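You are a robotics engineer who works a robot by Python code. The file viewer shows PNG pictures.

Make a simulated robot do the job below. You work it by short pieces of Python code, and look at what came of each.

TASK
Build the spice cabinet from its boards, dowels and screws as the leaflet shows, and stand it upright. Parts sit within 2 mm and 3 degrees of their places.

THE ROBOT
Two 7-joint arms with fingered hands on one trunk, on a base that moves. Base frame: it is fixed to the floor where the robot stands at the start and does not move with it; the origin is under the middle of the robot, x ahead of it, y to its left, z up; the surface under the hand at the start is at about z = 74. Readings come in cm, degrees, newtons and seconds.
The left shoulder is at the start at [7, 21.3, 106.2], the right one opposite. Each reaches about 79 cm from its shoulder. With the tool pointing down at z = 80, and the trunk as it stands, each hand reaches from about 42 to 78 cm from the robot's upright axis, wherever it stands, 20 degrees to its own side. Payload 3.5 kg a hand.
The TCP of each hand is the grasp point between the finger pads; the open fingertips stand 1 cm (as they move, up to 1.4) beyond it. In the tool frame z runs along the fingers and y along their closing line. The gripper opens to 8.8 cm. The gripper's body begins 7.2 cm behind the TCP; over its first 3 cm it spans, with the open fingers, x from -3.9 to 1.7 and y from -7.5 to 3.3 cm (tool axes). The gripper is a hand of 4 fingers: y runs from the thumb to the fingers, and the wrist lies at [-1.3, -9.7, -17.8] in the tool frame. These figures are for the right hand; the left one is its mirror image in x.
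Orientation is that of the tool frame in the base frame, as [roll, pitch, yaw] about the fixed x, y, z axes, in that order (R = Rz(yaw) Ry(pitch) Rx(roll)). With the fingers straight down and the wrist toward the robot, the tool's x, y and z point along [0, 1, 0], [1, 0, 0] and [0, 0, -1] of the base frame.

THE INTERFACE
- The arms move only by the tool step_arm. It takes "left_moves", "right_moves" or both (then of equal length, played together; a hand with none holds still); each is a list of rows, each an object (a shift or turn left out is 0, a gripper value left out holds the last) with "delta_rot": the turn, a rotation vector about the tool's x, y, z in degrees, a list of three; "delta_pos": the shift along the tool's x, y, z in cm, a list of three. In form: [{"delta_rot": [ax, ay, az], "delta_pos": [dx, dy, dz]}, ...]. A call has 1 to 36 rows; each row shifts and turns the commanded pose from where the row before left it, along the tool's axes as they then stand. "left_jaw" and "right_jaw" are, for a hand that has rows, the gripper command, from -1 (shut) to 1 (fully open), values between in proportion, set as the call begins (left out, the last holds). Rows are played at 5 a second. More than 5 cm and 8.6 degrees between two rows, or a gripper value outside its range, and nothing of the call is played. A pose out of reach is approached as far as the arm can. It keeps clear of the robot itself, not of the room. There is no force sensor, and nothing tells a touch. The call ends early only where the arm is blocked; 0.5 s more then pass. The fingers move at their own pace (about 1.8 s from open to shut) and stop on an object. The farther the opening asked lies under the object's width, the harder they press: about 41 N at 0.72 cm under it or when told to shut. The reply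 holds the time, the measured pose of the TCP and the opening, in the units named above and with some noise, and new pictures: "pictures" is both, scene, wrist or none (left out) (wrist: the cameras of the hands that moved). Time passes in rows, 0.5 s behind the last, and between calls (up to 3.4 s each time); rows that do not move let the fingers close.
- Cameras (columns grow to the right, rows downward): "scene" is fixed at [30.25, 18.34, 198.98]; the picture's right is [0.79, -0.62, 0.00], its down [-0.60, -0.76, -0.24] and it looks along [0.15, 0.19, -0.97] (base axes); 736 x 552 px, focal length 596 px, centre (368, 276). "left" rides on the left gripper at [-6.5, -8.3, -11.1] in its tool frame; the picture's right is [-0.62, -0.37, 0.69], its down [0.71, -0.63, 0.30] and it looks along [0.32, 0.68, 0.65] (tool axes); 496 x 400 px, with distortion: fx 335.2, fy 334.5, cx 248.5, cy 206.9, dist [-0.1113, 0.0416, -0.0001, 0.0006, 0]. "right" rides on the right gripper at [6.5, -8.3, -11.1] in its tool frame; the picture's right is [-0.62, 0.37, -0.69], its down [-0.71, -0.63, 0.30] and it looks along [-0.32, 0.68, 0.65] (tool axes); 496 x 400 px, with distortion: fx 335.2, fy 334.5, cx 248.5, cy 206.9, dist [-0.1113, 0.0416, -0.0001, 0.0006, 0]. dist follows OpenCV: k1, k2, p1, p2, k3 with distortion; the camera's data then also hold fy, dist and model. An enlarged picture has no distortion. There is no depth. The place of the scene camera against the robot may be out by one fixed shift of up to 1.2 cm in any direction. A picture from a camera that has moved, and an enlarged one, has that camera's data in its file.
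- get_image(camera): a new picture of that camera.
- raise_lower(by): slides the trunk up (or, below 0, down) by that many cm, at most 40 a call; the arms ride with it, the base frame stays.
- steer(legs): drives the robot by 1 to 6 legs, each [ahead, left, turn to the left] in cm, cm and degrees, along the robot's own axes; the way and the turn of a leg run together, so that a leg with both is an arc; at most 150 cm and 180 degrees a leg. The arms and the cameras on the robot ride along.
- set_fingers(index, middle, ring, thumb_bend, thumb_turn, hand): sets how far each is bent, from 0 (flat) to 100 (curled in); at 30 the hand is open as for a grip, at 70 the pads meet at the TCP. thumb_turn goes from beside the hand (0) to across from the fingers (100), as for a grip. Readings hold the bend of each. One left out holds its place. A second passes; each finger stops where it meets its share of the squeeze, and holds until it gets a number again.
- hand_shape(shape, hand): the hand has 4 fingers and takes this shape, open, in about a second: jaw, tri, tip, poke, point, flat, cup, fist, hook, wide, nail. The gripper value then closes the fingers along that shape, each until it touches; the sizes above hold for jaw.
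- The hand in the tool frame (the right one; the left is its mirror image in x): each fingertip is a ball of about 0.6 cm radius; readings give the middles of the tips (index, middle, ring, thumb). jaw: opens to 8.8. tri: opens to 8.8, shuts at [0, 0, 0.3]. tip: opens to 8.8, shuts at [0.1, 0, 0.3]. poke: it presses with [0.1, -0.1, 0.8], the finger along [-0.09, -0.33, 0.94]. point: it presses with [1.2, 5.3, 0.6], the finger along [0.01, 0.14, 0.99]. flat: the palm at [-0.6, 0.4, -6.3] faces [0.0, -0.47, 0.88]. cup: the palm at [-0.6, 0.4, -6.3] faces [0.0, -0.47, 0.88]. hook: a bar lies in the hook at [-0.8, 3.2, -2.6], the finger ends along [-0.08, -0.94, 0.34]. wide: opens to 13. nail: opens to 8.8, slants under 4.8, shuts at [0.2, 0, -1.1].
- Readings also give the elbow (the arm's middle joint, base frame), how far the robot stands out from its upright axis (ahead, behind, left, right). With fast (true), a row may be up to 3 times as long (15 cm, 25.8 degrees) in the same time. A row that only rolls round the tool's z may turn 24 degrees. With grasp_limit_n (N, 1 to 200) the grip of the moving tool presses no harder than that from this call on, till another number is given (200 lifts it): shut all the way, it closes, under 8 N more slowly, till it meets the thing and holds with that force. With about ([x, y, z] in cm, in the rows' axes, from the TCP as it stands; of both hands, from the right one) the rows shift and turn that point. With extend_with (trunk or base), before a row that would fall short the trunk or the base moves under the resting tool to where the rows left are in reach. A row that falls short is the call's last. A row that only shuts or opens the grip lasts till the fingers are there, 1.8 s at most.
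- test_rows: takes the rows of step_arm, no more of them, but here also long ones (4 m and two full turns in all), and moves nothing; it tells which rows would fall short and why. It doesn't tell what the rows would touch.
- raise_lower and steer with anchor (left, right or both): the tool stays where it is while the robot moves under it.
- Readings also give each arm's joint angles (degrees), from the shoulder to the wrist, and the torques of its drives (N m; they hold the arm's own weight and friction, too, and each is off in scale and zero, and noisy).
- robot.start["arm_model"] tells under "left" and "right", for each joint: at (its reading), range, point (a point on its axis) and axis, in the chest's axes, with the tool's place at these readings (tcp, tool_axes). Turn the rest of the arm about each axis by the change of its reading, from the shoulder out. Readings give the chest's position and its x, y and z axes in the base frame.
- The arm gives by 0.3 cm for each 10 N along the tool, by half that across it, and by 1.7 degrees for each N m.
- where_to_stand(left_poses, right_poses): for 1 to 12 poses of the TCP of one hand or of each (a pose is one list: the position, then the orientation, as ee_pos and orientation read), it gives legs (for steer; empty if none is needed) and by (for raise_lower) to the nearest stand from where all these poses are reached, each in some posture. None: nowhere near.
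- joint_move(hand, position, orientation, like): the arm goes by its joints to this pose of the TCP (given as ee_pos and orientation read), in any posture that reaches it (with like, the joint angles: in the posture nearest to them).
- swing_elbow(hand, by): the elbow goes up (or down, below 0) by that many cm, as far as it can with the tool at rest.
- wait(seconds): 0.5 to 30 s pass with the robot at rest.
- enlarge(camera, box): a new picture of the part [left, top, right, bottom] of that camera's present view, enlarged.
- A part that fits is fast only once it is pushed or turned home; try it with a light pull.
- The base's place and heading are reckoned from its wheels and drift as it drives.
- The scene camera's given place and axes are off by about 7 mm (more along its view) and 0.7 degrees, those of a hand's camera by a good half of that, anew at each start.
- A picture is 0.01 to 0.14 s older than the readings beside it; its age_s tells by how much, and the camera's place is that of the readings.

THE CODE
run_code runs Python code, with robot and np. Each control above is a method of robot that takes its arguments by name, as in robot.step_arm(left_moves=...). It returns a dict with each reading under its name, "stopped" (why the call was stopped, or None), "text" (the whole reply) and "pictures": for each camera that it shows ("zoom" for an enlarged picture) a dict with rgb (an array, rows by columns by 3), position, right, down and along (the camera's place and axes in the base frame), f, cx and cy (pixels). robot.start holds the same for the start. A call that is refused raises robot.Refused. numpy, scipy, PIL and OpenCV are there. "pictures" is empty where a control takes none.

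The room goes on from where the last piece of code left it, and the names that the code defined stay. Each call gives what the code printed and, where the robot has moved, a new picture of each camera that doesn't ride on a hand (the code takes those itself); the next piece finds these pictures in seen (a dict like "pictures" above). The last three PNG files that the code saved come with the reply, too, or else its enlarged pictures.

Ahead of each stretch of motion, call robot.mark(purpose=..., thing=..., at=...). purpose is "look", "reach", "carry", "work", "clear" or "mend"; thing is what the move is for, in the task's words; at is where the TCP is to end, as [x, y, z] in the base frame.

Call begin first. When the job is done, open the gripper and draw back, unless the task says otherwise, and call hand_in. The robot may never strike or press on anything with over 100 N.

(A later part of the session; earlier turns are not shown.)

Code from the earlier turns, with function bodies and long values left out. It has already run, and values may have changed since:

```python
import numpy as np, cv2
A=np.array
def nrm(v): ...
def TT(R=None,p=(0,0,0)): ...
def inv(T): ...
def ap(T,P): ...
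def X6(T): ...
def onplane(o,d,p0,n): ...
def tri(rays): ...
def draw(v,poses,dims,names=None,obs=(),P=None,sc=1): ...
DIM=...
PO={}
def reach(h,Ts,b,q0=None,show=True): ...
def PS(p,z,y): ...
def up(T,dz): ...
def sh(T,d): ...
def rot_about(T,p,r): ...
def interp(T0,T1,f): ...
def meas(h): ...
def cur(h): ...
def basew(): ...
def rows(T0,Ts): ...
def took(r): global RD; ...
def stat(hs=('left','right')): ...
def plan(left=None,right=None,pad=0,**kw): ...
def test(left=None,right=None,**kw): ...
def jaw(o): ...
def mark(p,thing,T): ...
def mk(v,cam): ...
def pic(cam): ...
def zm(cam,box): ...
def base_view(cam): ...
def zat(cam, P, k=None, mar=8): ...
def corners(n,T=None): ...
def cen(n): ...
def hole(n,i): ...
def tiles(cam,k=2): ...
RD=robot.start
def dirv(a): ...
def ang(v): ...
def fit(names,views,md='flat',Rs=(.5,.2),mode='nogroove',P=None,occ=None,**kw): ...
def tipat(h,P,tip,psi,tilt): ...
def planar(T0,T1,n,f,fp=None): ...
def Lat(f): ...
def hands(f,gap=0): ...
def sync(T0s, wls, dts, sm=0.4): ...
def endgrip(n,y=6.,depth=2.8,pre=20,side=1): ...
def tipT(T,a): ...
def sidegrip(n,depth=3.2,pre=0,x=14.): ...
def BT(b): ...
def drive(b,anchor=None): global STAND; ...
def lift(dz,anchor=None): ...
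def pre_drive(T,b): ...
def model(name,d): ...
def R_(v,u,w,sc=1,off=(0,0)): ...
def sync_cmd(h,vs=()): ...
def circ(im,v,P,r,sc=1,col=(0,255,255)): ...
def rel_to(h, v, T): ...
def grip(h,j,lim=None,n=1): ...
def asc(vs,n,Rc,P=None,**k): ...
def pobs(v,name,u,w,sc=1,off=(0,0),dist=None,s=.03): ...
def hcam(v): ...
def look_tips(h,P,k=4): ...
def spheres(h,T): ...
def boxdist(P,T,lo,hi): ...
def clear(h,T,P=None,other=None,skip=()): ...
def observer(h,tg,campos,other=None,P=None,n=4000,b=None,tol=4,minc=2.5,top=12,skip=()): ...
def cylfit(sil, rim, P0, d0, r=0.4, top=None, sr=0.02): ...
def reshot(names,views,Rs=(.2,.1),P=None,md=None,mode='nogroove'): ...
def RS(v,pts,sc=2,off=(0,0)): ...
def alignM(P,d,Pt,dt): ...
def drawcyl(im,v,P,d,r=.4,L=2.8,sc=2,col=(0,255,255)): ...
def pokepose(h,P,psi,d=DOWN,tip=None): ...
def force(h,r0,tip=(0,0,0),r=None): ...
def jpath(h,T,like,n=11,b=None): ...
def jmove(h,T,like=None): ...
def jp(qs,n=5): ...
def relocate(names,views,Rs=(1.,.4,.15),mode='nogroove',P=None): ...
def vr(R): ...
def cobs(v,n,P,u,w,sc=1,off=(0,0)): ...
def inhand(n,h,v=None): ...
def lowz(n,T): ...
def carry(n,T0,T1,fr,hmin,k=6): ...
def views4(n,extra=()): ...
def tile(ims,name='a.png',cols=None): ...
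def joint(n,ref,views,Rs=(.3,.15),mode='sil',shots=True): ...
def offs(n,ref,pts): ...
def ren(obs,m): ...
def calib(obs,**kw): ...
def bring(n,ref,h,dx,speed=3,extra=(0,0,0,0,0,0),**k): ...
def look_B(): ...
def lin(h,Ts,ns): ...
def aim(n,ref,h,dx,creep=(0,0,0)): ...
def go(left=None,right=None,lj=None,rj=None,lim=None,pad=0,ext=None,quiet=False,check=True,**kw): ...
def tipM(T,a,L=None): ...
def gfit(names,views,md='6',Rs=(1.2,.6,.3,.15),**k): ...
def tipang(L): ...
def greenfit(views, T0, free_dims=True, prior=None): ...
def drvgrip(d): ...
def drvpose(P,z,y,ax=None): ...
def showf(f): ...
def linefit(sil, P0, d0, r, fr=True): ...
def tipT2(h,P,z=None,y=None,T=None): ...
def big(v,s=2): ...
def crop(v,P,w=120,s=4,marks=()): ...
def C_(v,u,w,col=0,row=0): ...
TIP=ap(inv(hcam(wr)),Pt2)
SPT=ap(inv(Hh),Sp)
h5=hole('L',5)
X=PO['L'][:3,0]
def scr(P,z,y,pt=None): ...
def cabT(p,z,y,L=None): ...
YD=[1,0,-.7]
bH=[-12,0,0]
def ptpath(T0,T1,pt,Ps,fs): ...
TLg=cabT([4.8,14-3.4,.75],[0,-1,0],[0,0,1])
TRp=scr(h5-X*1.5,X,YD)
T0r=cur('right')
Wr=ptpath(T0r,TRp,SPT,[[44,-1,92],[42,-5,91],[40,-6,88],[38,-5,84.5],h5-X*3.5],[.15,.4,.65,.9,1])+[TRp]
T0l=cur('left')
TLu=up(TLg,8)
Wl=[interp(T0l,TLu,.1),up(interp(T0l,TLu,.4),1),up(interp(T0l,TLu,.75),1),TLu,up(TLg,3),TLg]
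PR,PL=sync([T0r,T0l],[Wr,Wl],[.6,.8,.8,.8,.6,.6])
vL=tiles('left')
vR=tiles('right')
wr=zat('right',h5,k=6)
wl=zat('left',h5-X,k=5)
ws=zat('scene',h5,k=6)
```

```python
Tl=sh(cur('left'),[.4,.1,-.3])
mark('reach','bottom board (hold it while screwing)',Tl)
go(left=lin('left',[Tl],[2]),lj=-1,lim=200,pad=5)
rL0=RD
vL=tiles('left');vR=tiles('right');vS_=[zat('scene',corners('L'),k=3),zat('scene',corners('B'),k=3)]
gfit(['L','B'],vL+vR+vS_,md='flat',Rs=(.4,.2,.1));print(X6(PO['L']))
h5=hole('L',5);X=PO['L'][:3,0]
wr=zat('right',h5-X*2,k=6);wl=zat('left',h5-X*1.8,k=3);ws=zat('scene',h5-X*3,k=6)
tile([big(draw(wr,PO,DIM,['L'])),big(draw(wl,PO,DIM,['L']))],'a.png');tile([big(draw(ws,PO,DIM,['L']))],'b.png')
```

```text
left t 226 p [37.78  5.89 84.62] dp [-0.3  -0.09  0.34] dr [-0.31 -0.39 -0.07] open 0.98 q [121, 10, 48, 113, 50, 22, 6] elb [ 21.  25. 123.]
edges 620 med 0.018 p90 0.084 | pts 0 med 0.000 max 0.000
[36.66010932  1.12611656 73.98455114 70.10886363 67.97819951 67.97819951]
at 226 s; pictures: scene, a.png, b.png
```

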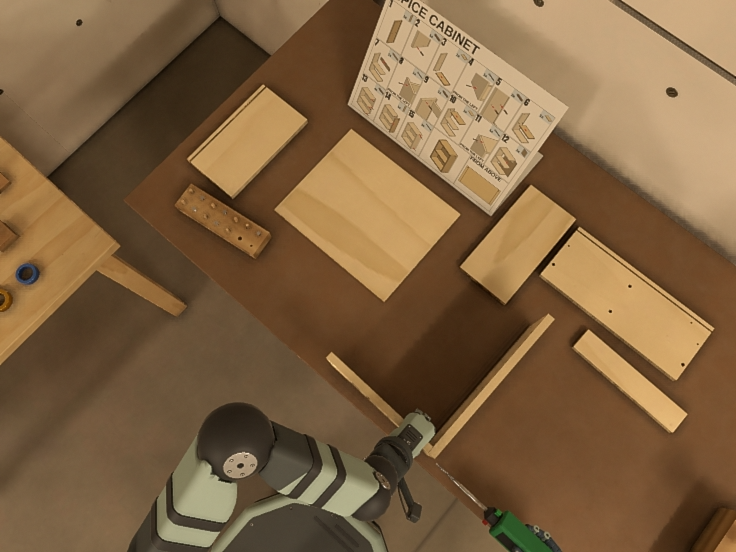

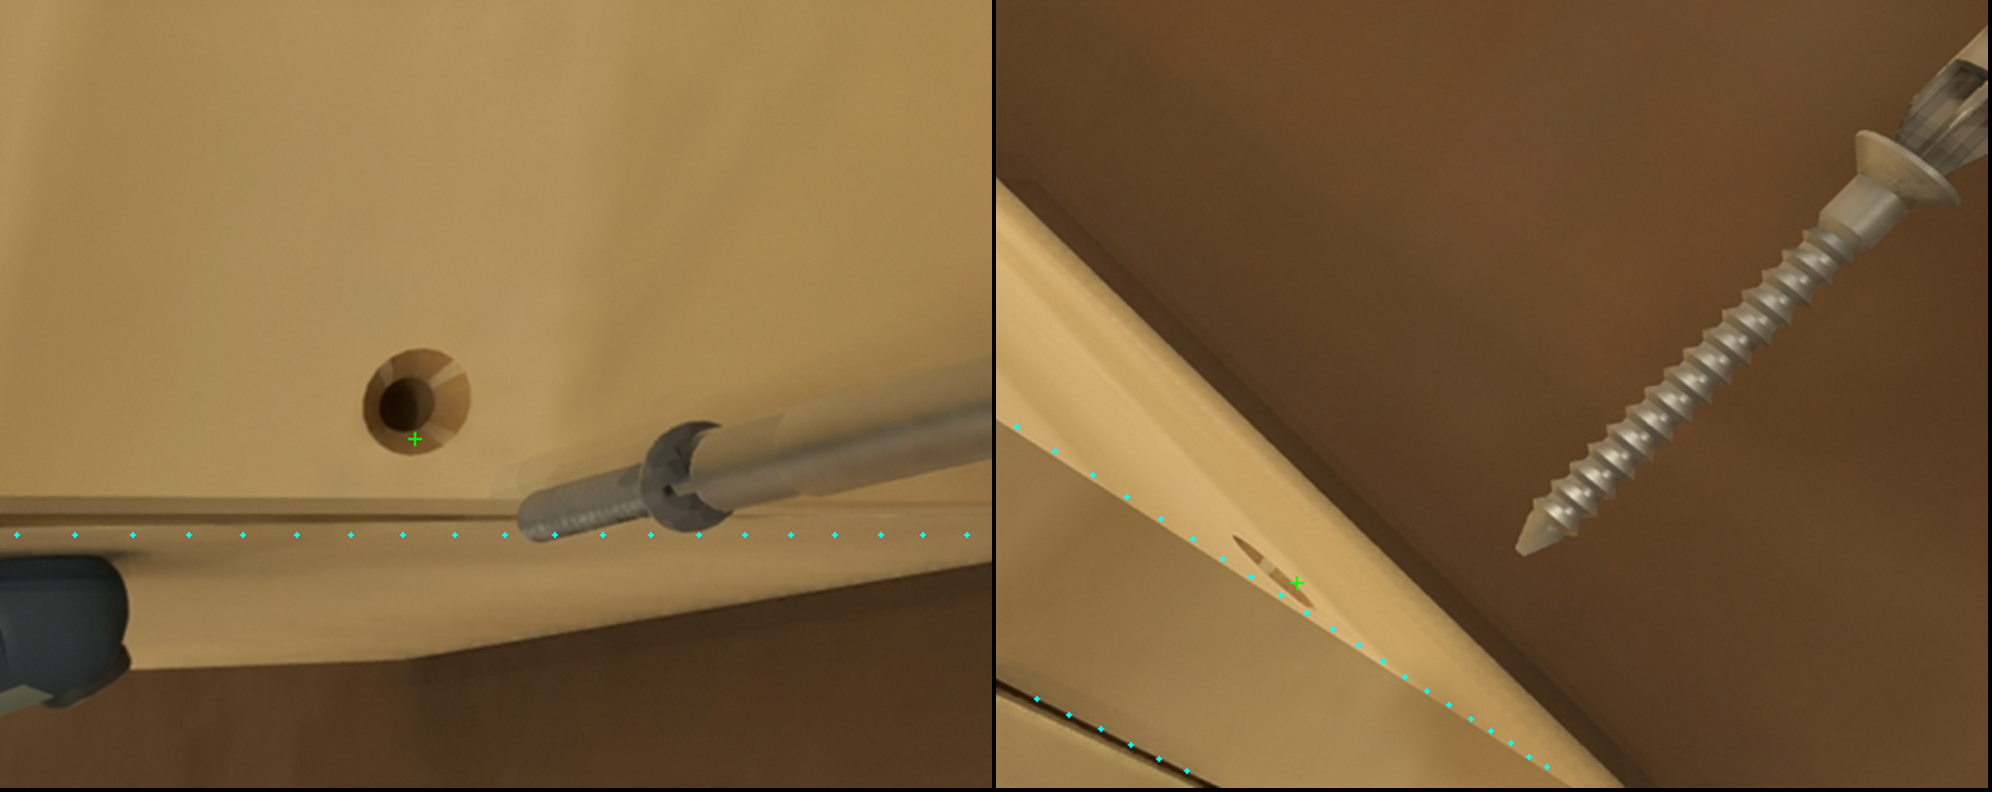

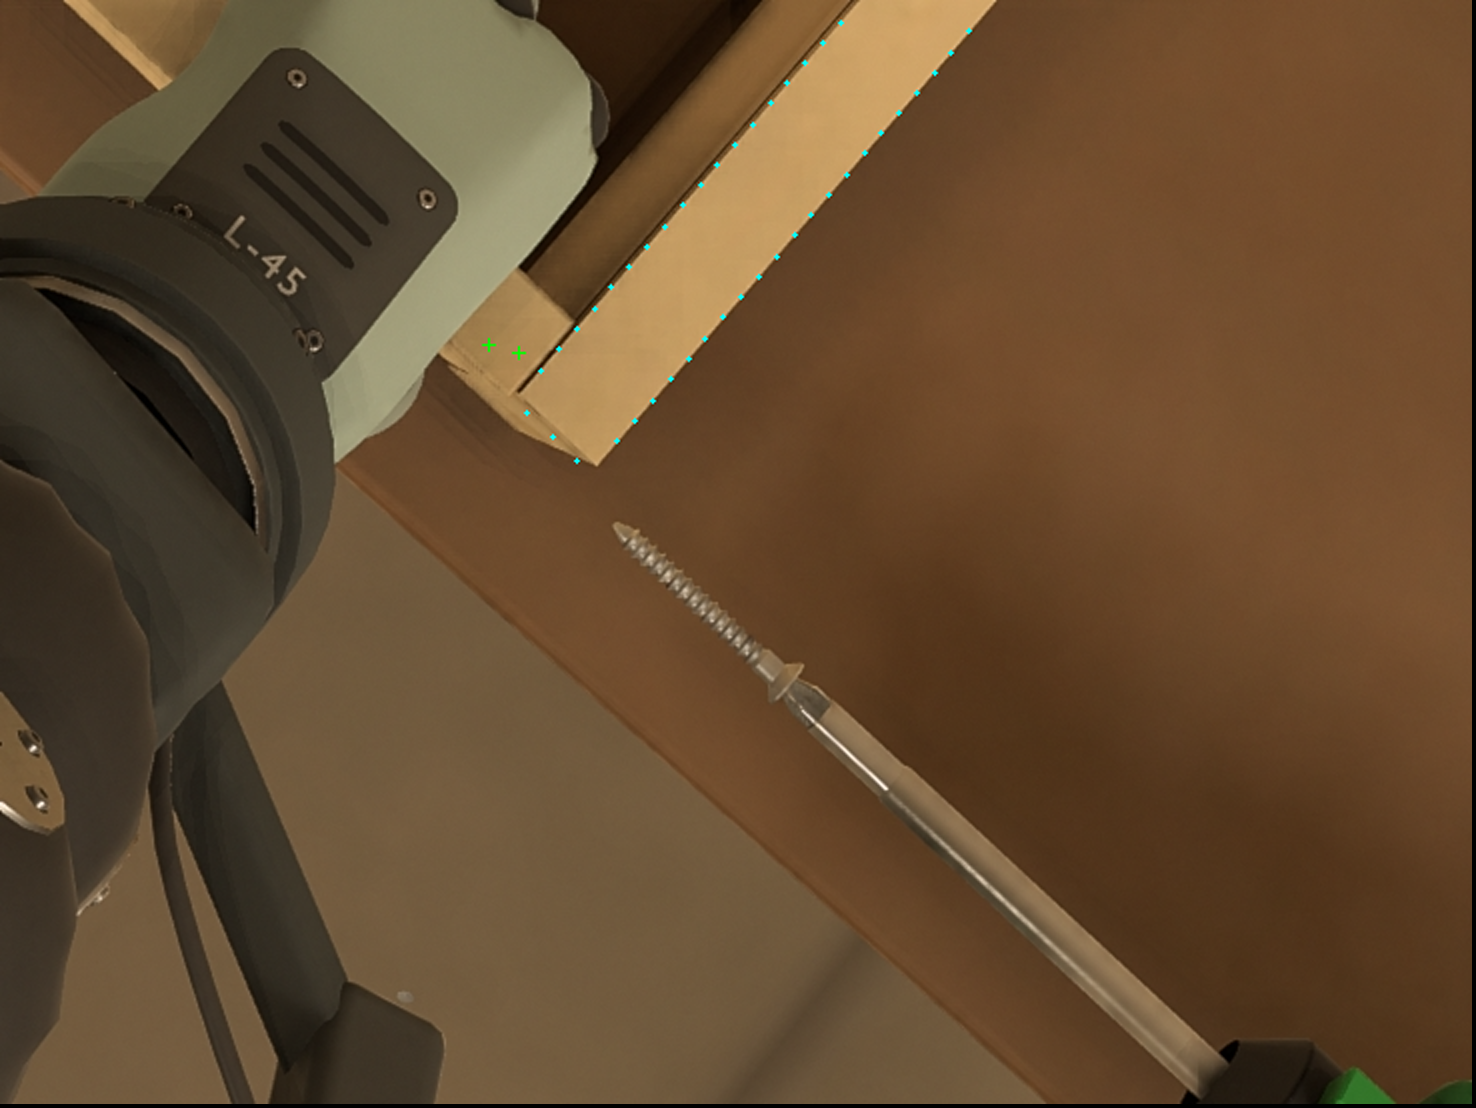

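```python
o2=(996,0)
Hl,e0=tri([R_(wr,416,402,2),R_(wl,1274,571,2,o2)])
Sp,e1=tri([R_(wr,528,520,2),R_(wl,1522,551,2,o2)]);Hd,e2=tri([R_(wr,693,476,2),R_(wl,1909,168,2,o2)])
print(Hl,e0,h5);print(Sp,e1,Hd,e2,np.linalg.norm(Sp-Hd),nrm(Sp-Hd),X)
for P,q in((Sp,(616,526)),(Hd,(787,682)),(Hd+(Hd-Sp)/3.5*9,(1215,1075))):
    o,k=R_(ws,*q,2);print(onplane(o,k,P,[0,0,1])-P)
print(ap(inv(hcam(wr)),[Sp,Hd]),Hl-Sp)
print(RD['right_fingertips'],RD['left_fingertips'])
```

```text
[37.67461839  1.16321305 82.97593246] [0.0283392554777945, 0.028339255477774203] [37.40975228  1.10297728 82.98455114]
[36.60058967 -0.12798124 82.44135104] [0.038375242359591936, 0.0383752423595926] [36.50943927 -3.63282038 82.55559744] [0.04784184674103513, 0.04784184674103852] 3.5078851208980963 [ 0.02598443  0.99913168 -0.03256846] [0.03085238 0.99952395 0.        ]
[-0.11617486 -0.09414609  0.        ]
[-0.07972    -0.00681991  0.        ]
[-0.00793709  0.62491472  0.        ]
[[-1.71166556  0.23786617 19.81712592]
 [-1.5565499   0.16170969 16.31349961]] [1.07402872 1.2911943  0.53458142]
[[0.31, 2.41, 0.34], [-1.21, 2.34, 0.32], [-2.47, 2.42, 0.01], [-0.33, -2.29, 0.26]] [[-0.49, 1.09, 0.33], [0.91, 1.12, 0.35], [2.3, 1.05, -0.03], [0.0, -1.46, 0.35]]
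at 226 s; pictures: none, as the robot has not moved
```

```python
def moveM(h,M,v):
    # apply a world motion M measured in view v of hand h
    H=hcam(v);return cur(h)@inv(H)@M@H
M=alignM(Sp,nrm([.021,1,-.033]),Hl-X*.3,X);T1=moveM('right',M,wr)
go(right=lin('right',[sh(T1,-X*.5),T1],[3,2]))
wr=zat('right',Hl-X*1,k=6);wl=zat('left',Hl-X*1.6,k=3.5)
tile([big(wr),big(wl)],'a.png')
```

```text
right t 228 p [ 37.45 -18.7   83.66] dp [-0.77  0.43  0.2 ] dr [ 0.1  -0.01 -0.47] open 2.74 q [91, 62, 36, 98, -31, -20, 17] elb [ 11. -46. 108.]
at 227 s; pictures: scene, a.png
```

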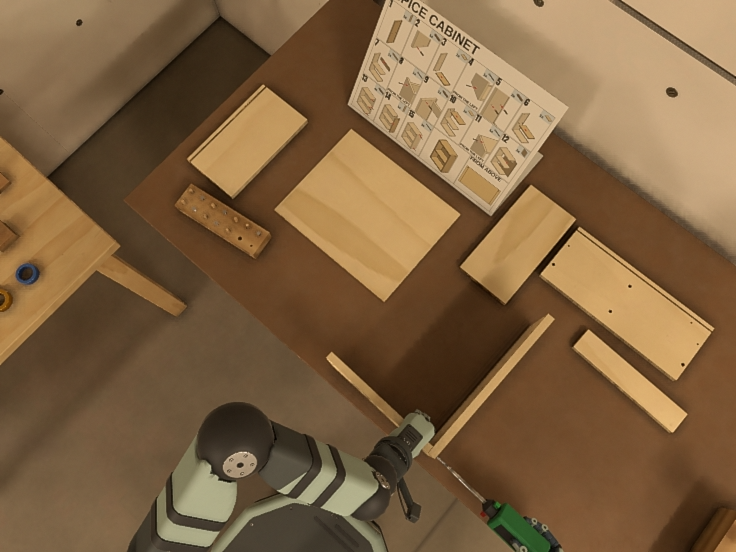

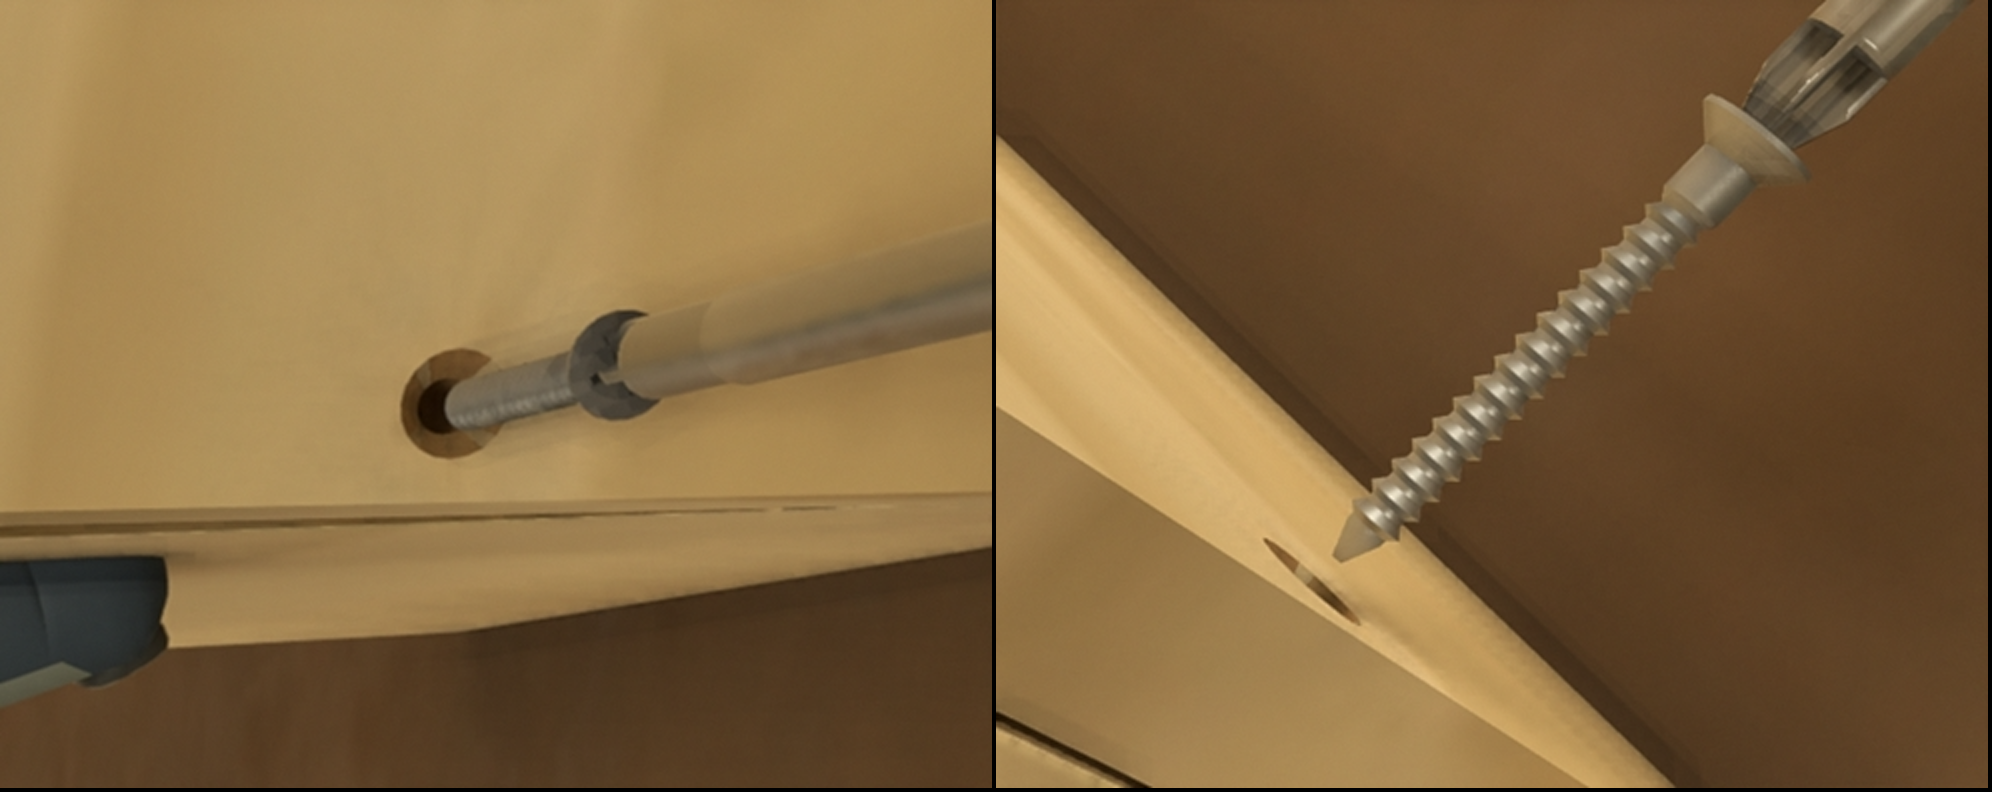

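```python
rR0=RD;rL0=RD;Tc0=cur('right');Tm0=meas('right')
mark('work','screw into the bottom',sh(Tc0,X*3.7))
go(right=lin('right',[sh(Tc0,X*2.1)],[6]))
def scrlook(name='a.png'):
    global wr,wl
    print('F right',force('right',rR0,TIP),'left',force('left',rL0),'adv %.2f cmd %.2f'%((meas('right')[:3,3]-Tm0[:3,3])@X,(cur('right')[:3,3]-Tc0[:3,3])@X))
    wr=zat('right',Hl-X*1,k=6);wl=zat('left',Hl-X*1.2,k=3.5);tile([big(wr),big(wl)],name)
scrlook()
```

```text
right t 229 p [ 37.66 -17.34  83.51] dp [-0.62 -0.3   0.05] dr [ 0.15 -0.02 -0.39] open 2.76 q [91, 61, 36, 99, -31, -18, 17] elb [ 11. -46. 108.]
F right [-0.7  9.3  0.5] left [-2.1 -8.5  0.8] adv 1.37 cmd 2.10
at 230 s; pictures: scene, a.png
```

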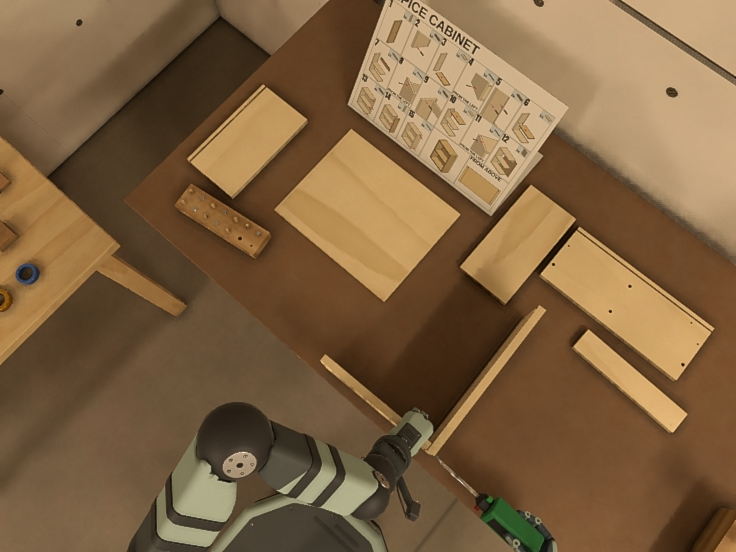

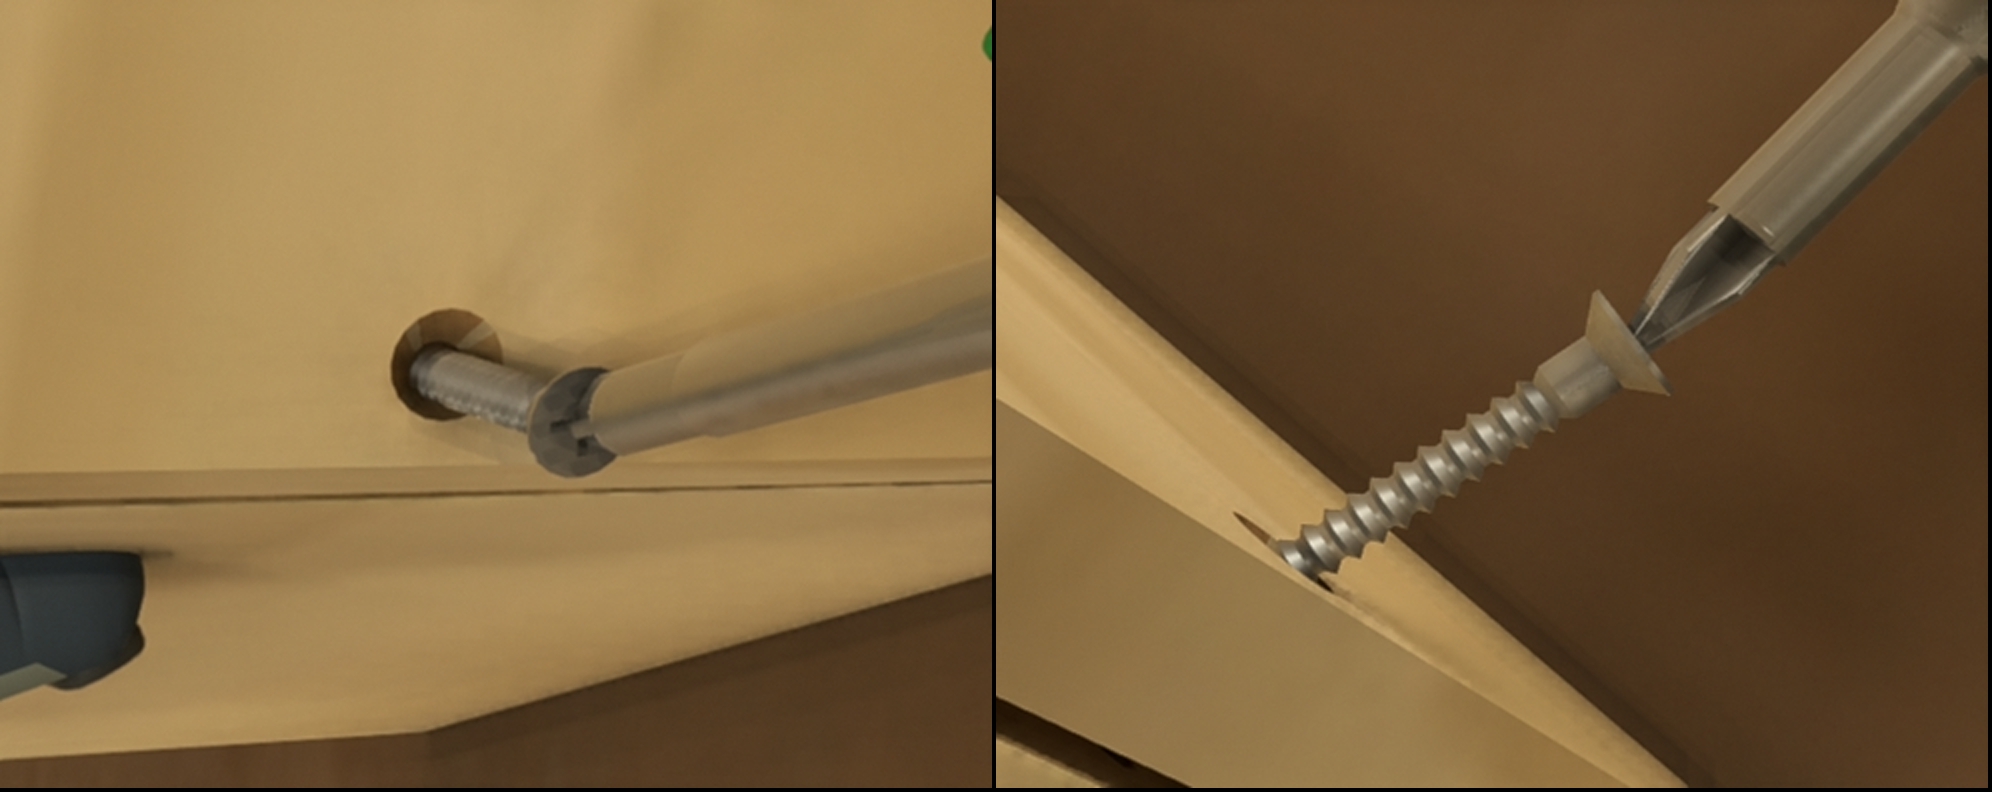

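```python
Hl2,e0=tri([R_(wr,446,364,2),R_(wl,1287,553,2,o2)])
Hd2,e2=tri([R_(wr,580,422,2),R_(wl,1633,342,2,o2)])
print(Hl2,e0,Hd2,e2,Hl2-Hd2,np.linalg.norm(Hl2-Hd2))
ws=zat('scene',Hl-X*3,k=6);tile([big(ws)],'a.png')
vL=tiles('left');vR=tiles('right');vS_=[zat('scene',corners('L'),k=3),zat('scene',corners('B'),k=3)]
Lbefore=PO['L'].copy()
PO['L']=PO['B']=rot_about(sh(PO['L'],[.1,.9,0]),Hl,[0,0,2])
gfit(['L','B'],vL+vR+vS_,md='6',Rs=(.8,.4,.2,.1));print(X6(inv(Lbefore)@PO['L']),hole('L',5))
tile([draw(pic('right'),PO,DIM,['L','B']),draw(pic('left'),PO,DIM,['L','B']),draw(vS_[0],PO,DIM,['L','B'])],'b.png')
stat();print(RD['right_fingertips'],RD['left_fingertips'])
```

```text
[37.96702572  1.47666764 82.96702466] [0.0021398719861671156, 0.0021398719861616816] [37.26524118 -0.88664378 82.76576858] [0.017367964146093113, 0.017367964146084536] [0.70178454 2.36331142 0.20125608] 2.4735089300190034
edges 626 med 0.013 p90 0.064 | pts 0 med 0.000 max 0.000
[ 0.20023774  0.27954052  0.26178036  0.40850623  3.11035277 -0.44845299] [37.74213741  1.40592531 83.25808346]
left t 229 p [37.78  6.28 84.61] dp [-0.3   0.3   0.33] dr [ 0.19 -0.21 -0.17] open 0.55 q [121, 10, 48, 114, 50, 22, 6] elb [ 21.  25. 124.]
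right t 229 p [ 37.66 -17.34  83.51] dp [-0.62 -0.3   0.05] dr [ 0.15 -0.02 -0.39] open 2.76 q [91, 61, 36, 99, -31, -18, 17] elb [ 11. -46. 108.]
[[0.38, 2.31, 0.24], [-1.07, 2.33, 0.24], [-2.47, 2.42, 0.01], [-0.49, -2.39, 0.16]] [[-0.38, 1.0, 0.26], [0.99, 0.88, 0.27], [2.32, 0.88, 0.01], [0.08, -1.19, 0.14]]
at 238 s; pictures: a.png, b.png
```

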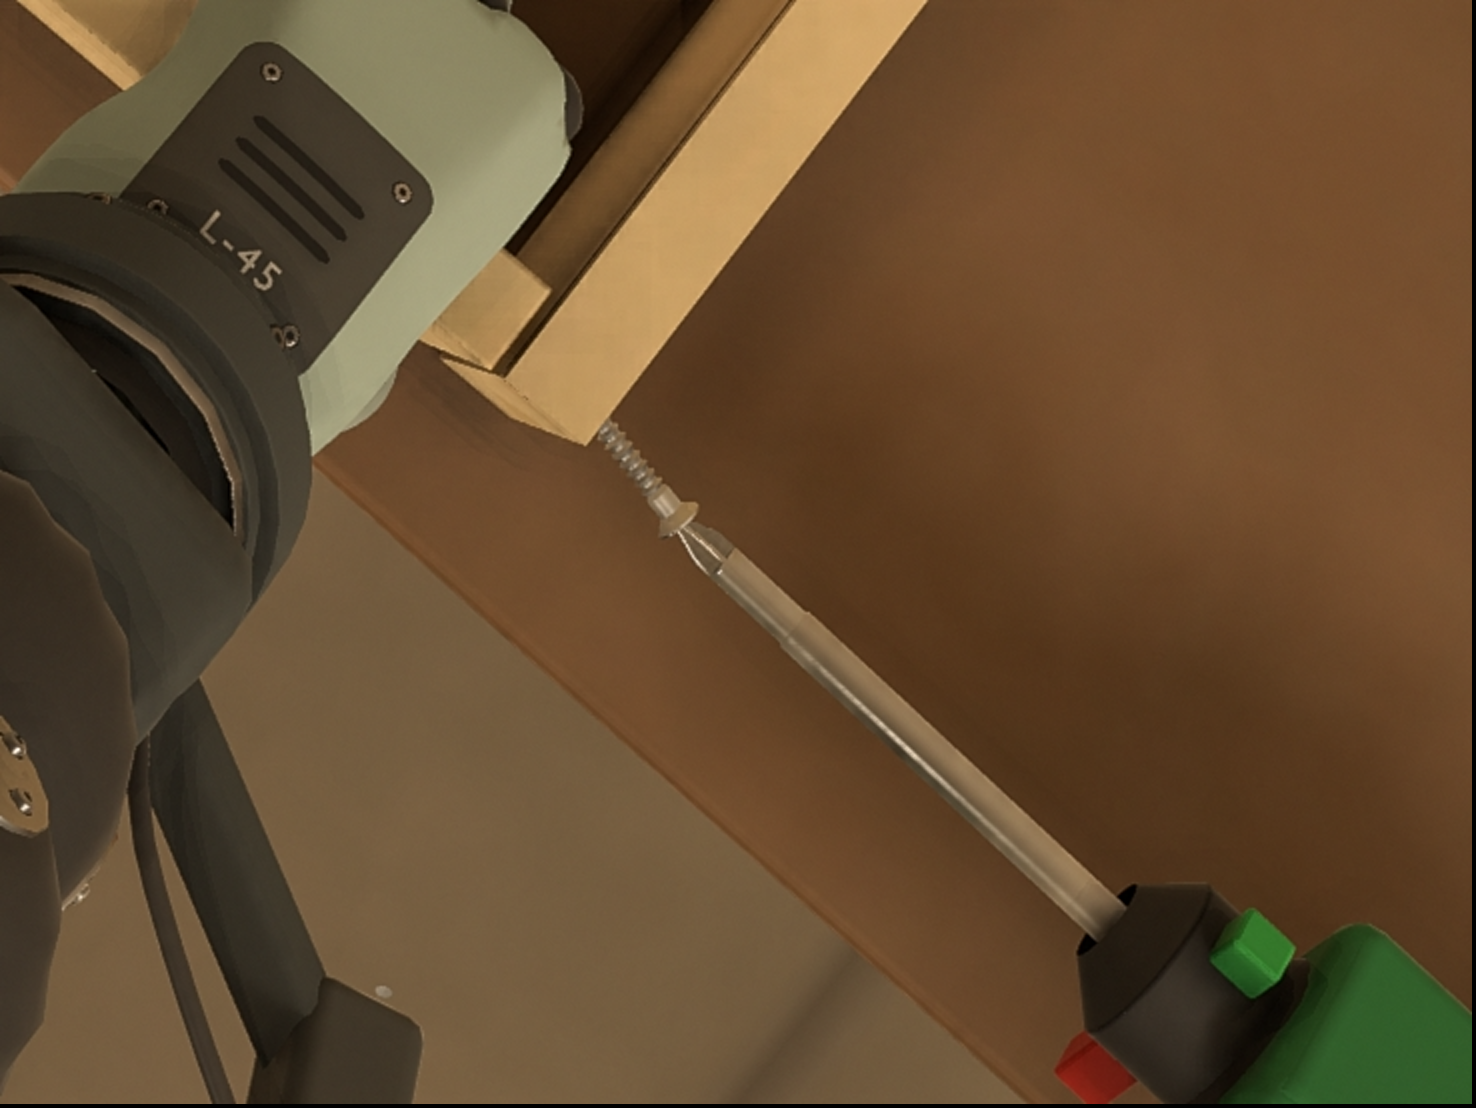

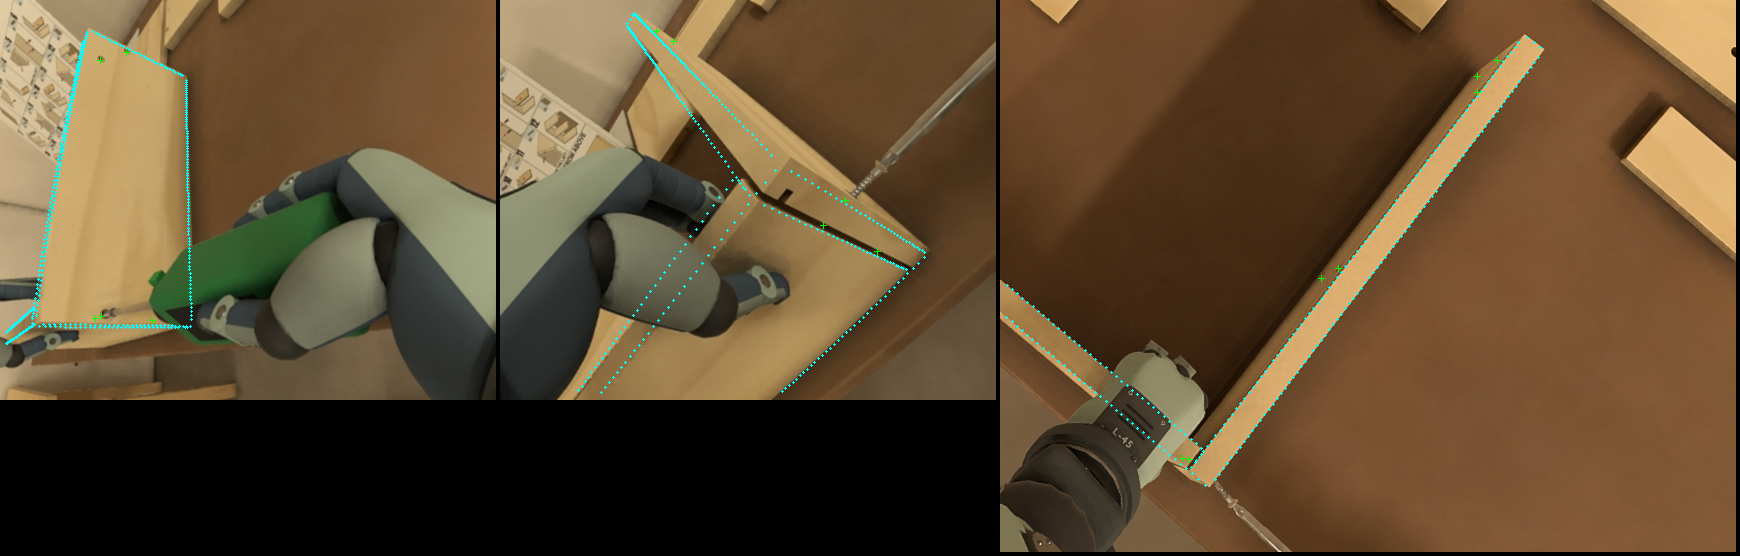

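```python
T1=sh(cur('right'),[.3,-.7,.1]);mark('mend','screw into the bottom',T1)
go(right=lin('right',[T1],[3]))
scrlook()
wj=zat('left',ap(PO['L'],[[1.5,14,0],[1.5,0,0]]));tile([big(wj),big(zat('scene',Hl-X*3,k=6),1)],'b.png')
```

```text
right t 240 p [ 37.98 -17.45  83.62] dp [-0.61  0.29  0.06] dr [ 0.38 -0.04 -0.16] open 2.79 q [91, 60, 37, 98, -32, -18, 18] elb [ 11. -46. 108.]
F right [-0.6 -1.4  0.5] left [-0.7 -1.3  0. ] adv 1.27 cmd 1.41
at 240 s; pictures: scene, a.png, b.png
```

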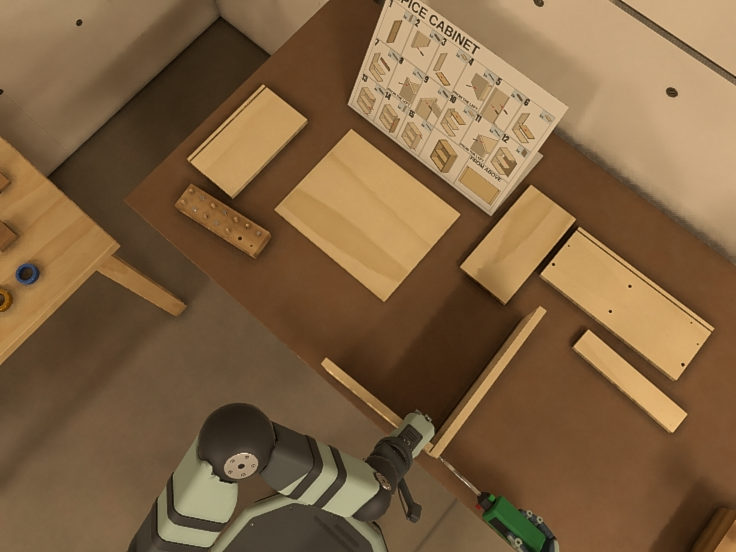

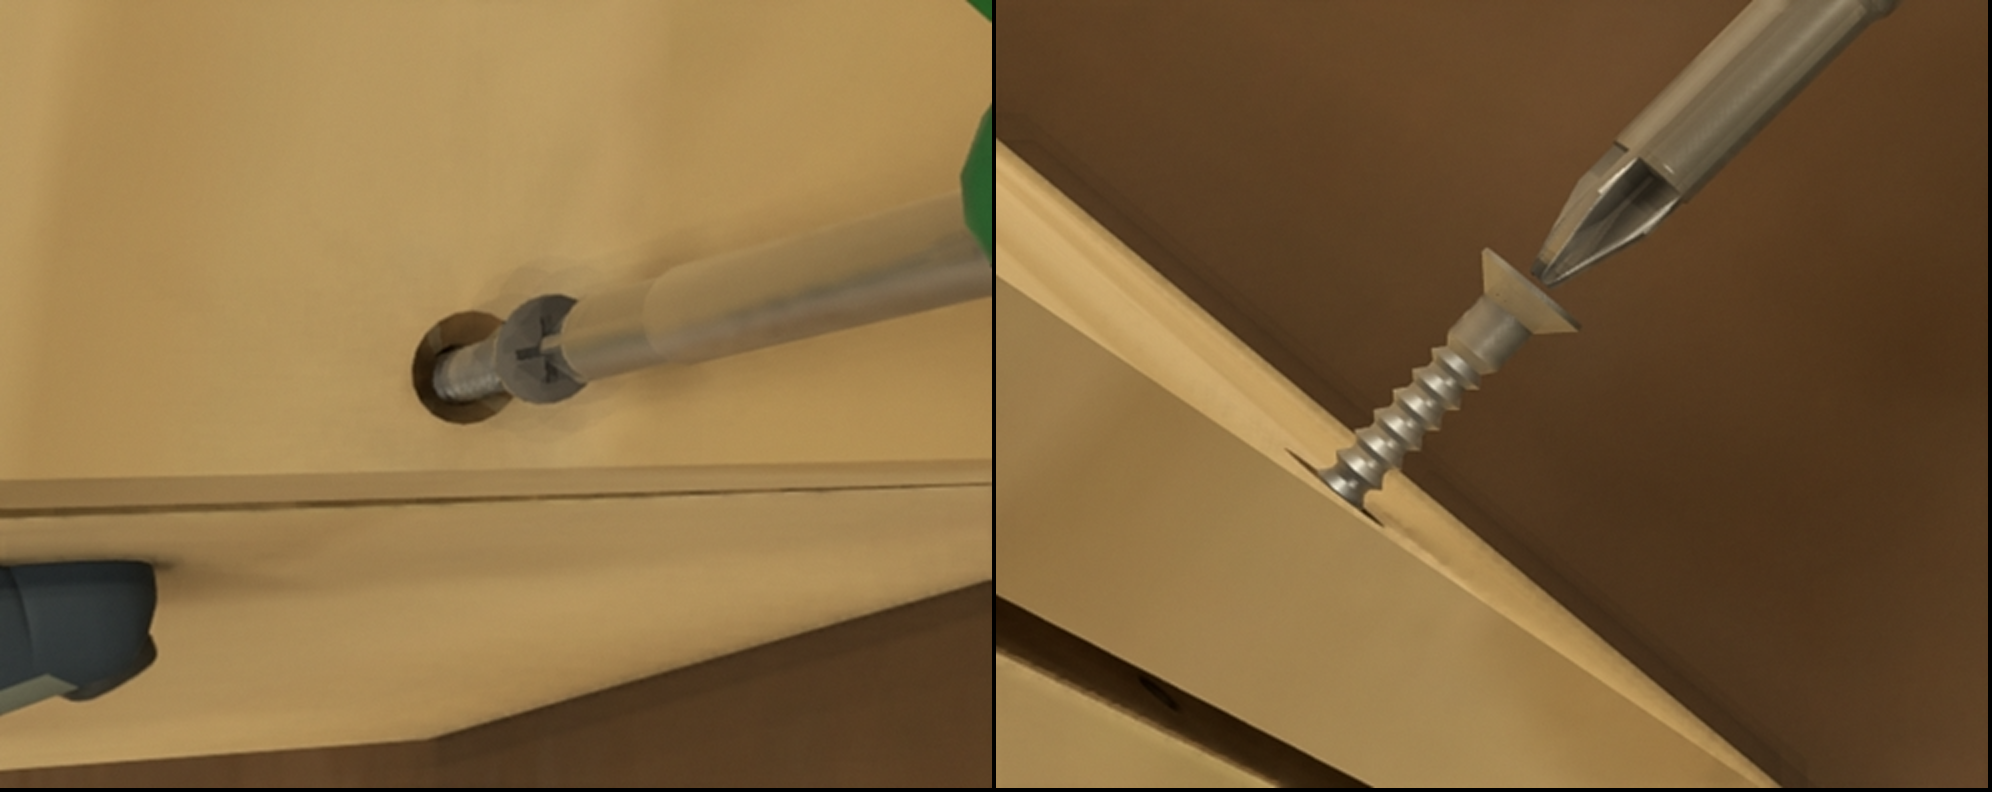

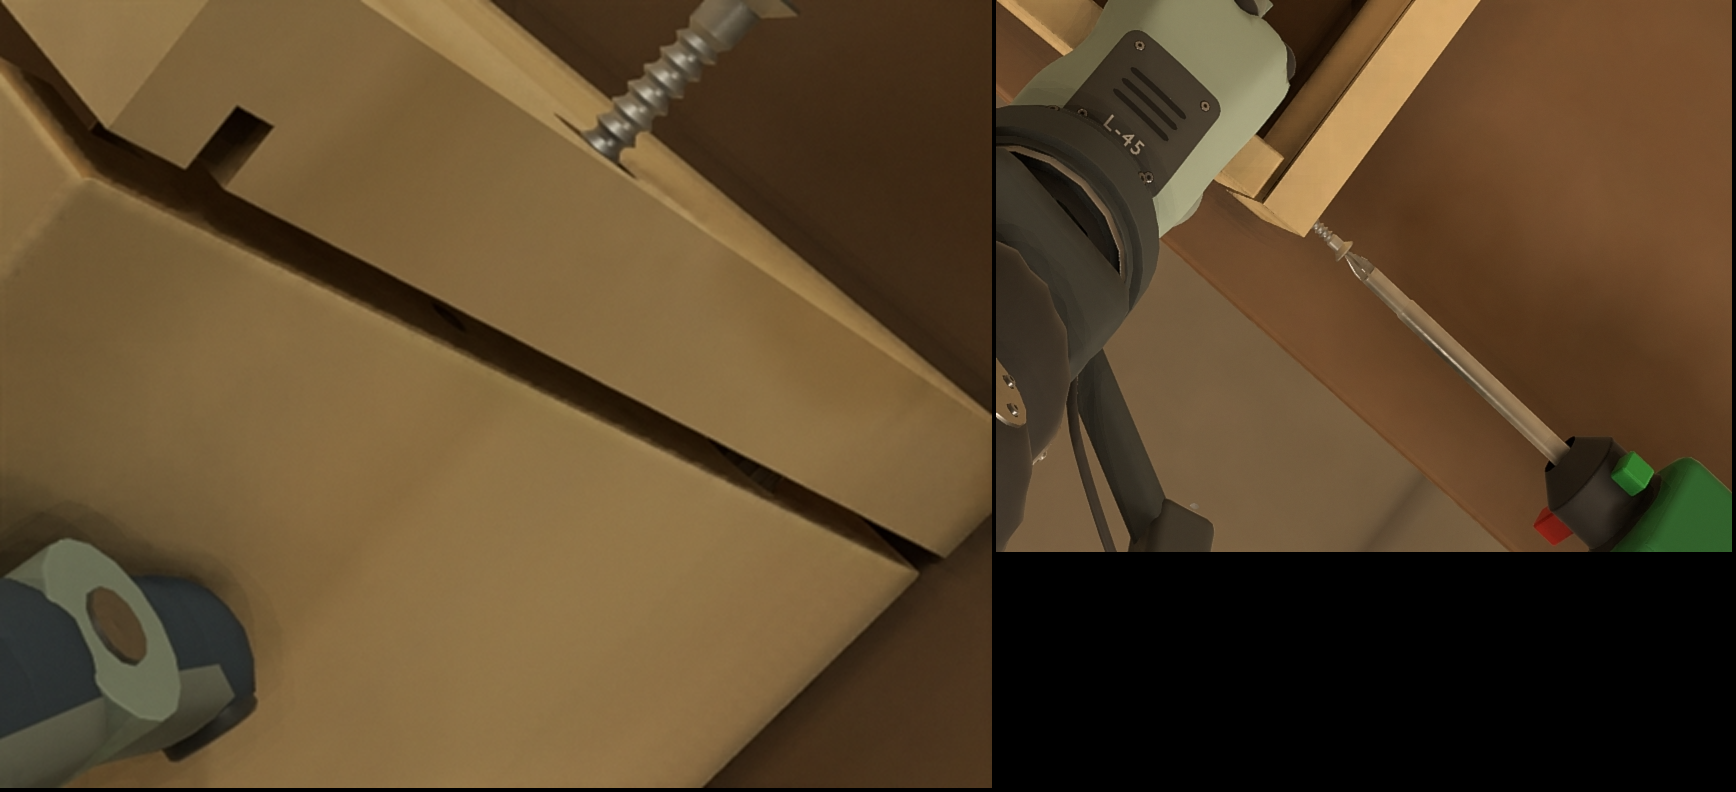

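```python
vL=tiles('left');vR=tiles('right');vS_=[zat('scene',corners('L'),k=3),zat('scene',corners('B'),k=3)]
Hl2,e0=tri([R_(wr,467,367,2),R_(wl,1335,488,2,o2)])
Hd2,e2=tri([R_(wr,548,349,2),R_(wl,1533,288,2,o2)])
print(Hl2,e0,Hd2,e2,Hl2-Hd2,np.linalg.norm(Hl2-Hd2))
L0=rot_about(sh(Lbefore,Hl2-ap(Lbefore,[0,9,.75])),Hl2,[0,0,2.8]);PO['L']=L0;PO['B']=L0@TT(None,[.3,0,0])
fit(['L','B'],vL+vR+vS_+[wj,wl,wr],md='6',Rs=(.25,.12,.06),mode='sil')
print(X6(inv(Lbefore)@PO['L']),X6(inv(PO['L'])@PO['B']),hole('L',5))
print(ap(inv(PO['L'])@PO['B'],[[1.5,0,0],[1.5,3.5,.75],[1.5,9,.75],[1.5,14,0],[26.5,14,0]]).round(2))
print(ap(inv(PO['L']),[Hl2,Hd2]).round(2))
tile([big(draw(wj,PO,DIM,['L','B'],P=[Hl2+nrm(Hl2-Hd2)*(3.5-np.linalg.norm(Hl2-Hd2))])),big(zat('left',hole('B',1),k=6))],'a.png')
```

```text
[37.98681703  0.92659625 82.89854285] [0.0023198611475359903, 0.0023198611475545357] [37.89844163 -0.84750203 82.92711242] [0.004685636062821822, 0.004685636062813828] [ 0.0883754   1.77409828 -0.02856958] 1.7765278331657282
edges 634 med 0.019 p90 0.055 | pts 2 med 0.038 max 0.059
[-0.19983401 -0.06834106  0.58376495 -0.13749691  3.80638875  0.03856121] [3.00000000e-01 0.00000000e+00 7.10542736e-15 0.00000000e+00
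 0.00000000e+00 0.00000000e+00] [37.96537463  0.92893649 82.9179974 ]
[[ 1.8  -0.    0.  ]
 [ 1.8   3.5   0.75]
 [ 1.8   9.    0.75]
 [ 1.8  14.    0.  ]
 [26.8  14.    0.  ]]
[[-0.    8.98  0.77]
 [-1.77  9.01  0.62]]
at 240 s; pictures: a.png
```

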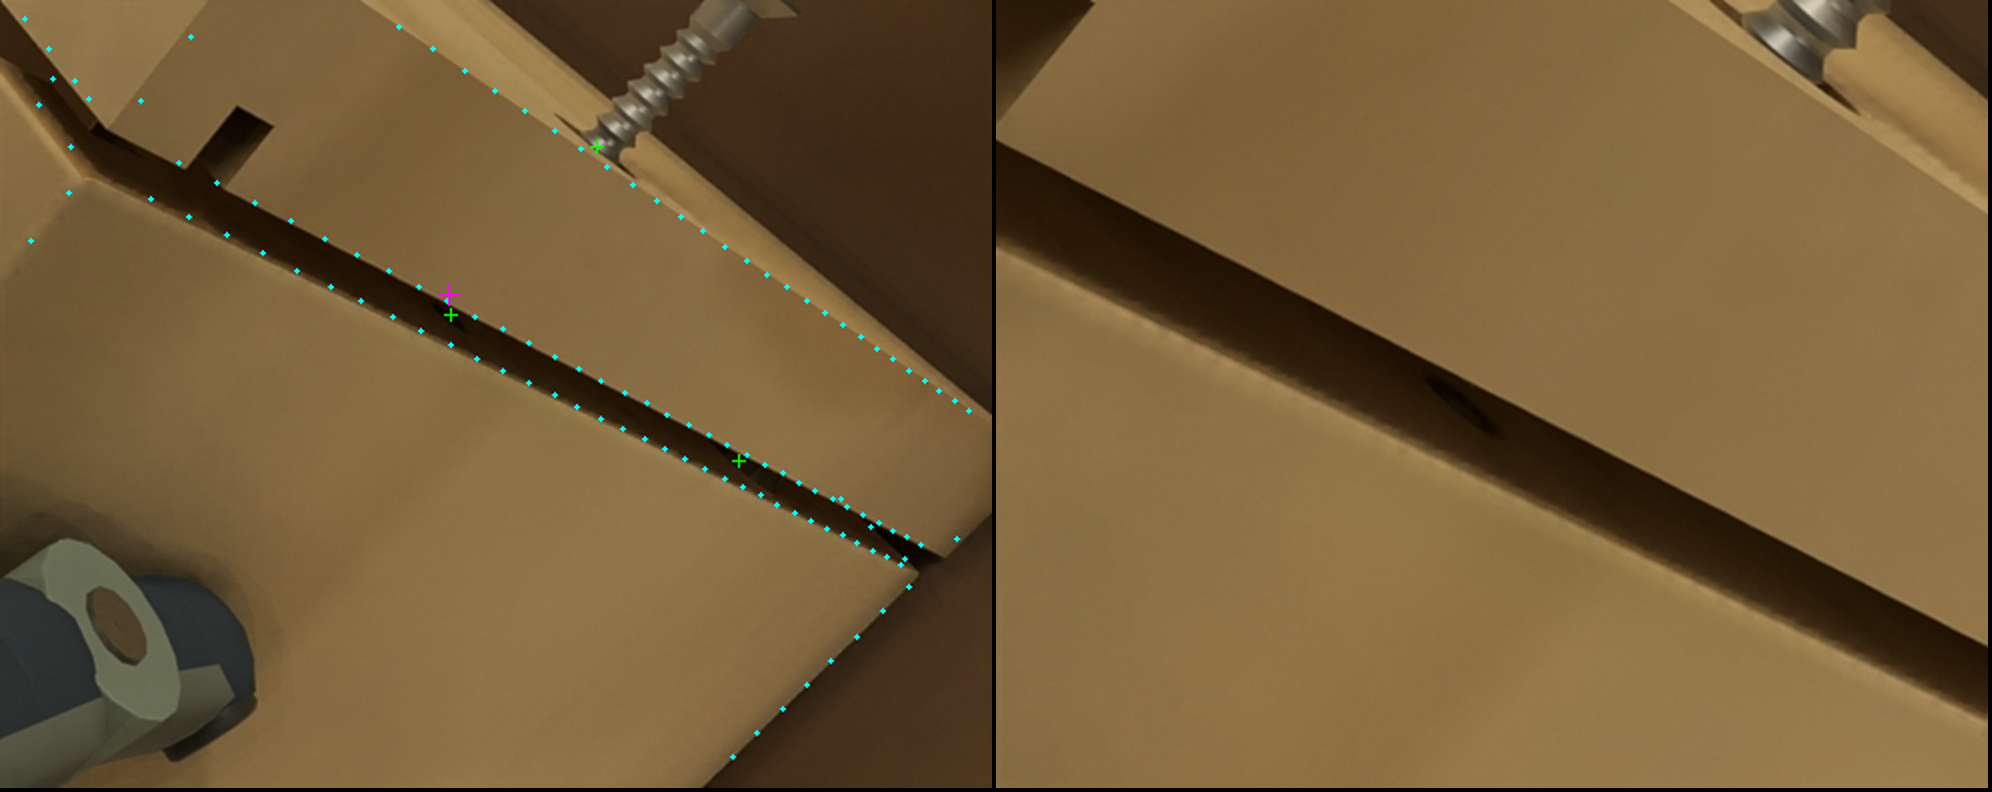

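```python
ws=zat('scene',Hl2-X*4.5,k=6);wl3=zat('left',[Hd2,Hd2-X*5],k=2.5);wr3=zm('right',[95,285,178,352])
tile([big(wr3),big(wl3)],'a.png');tile([big(ws)],'b.png');print(RD['left_opening'],RD['left_fingertips'])
```

```text
0.63 [[-0.56, 0.88, 0.34], [0.85, 0.88, 0.28], [2.27, 0.89, 0.01], [-0.13, -1.07, 0.14]]
at 240 s; pictures: a.png, b.png
```

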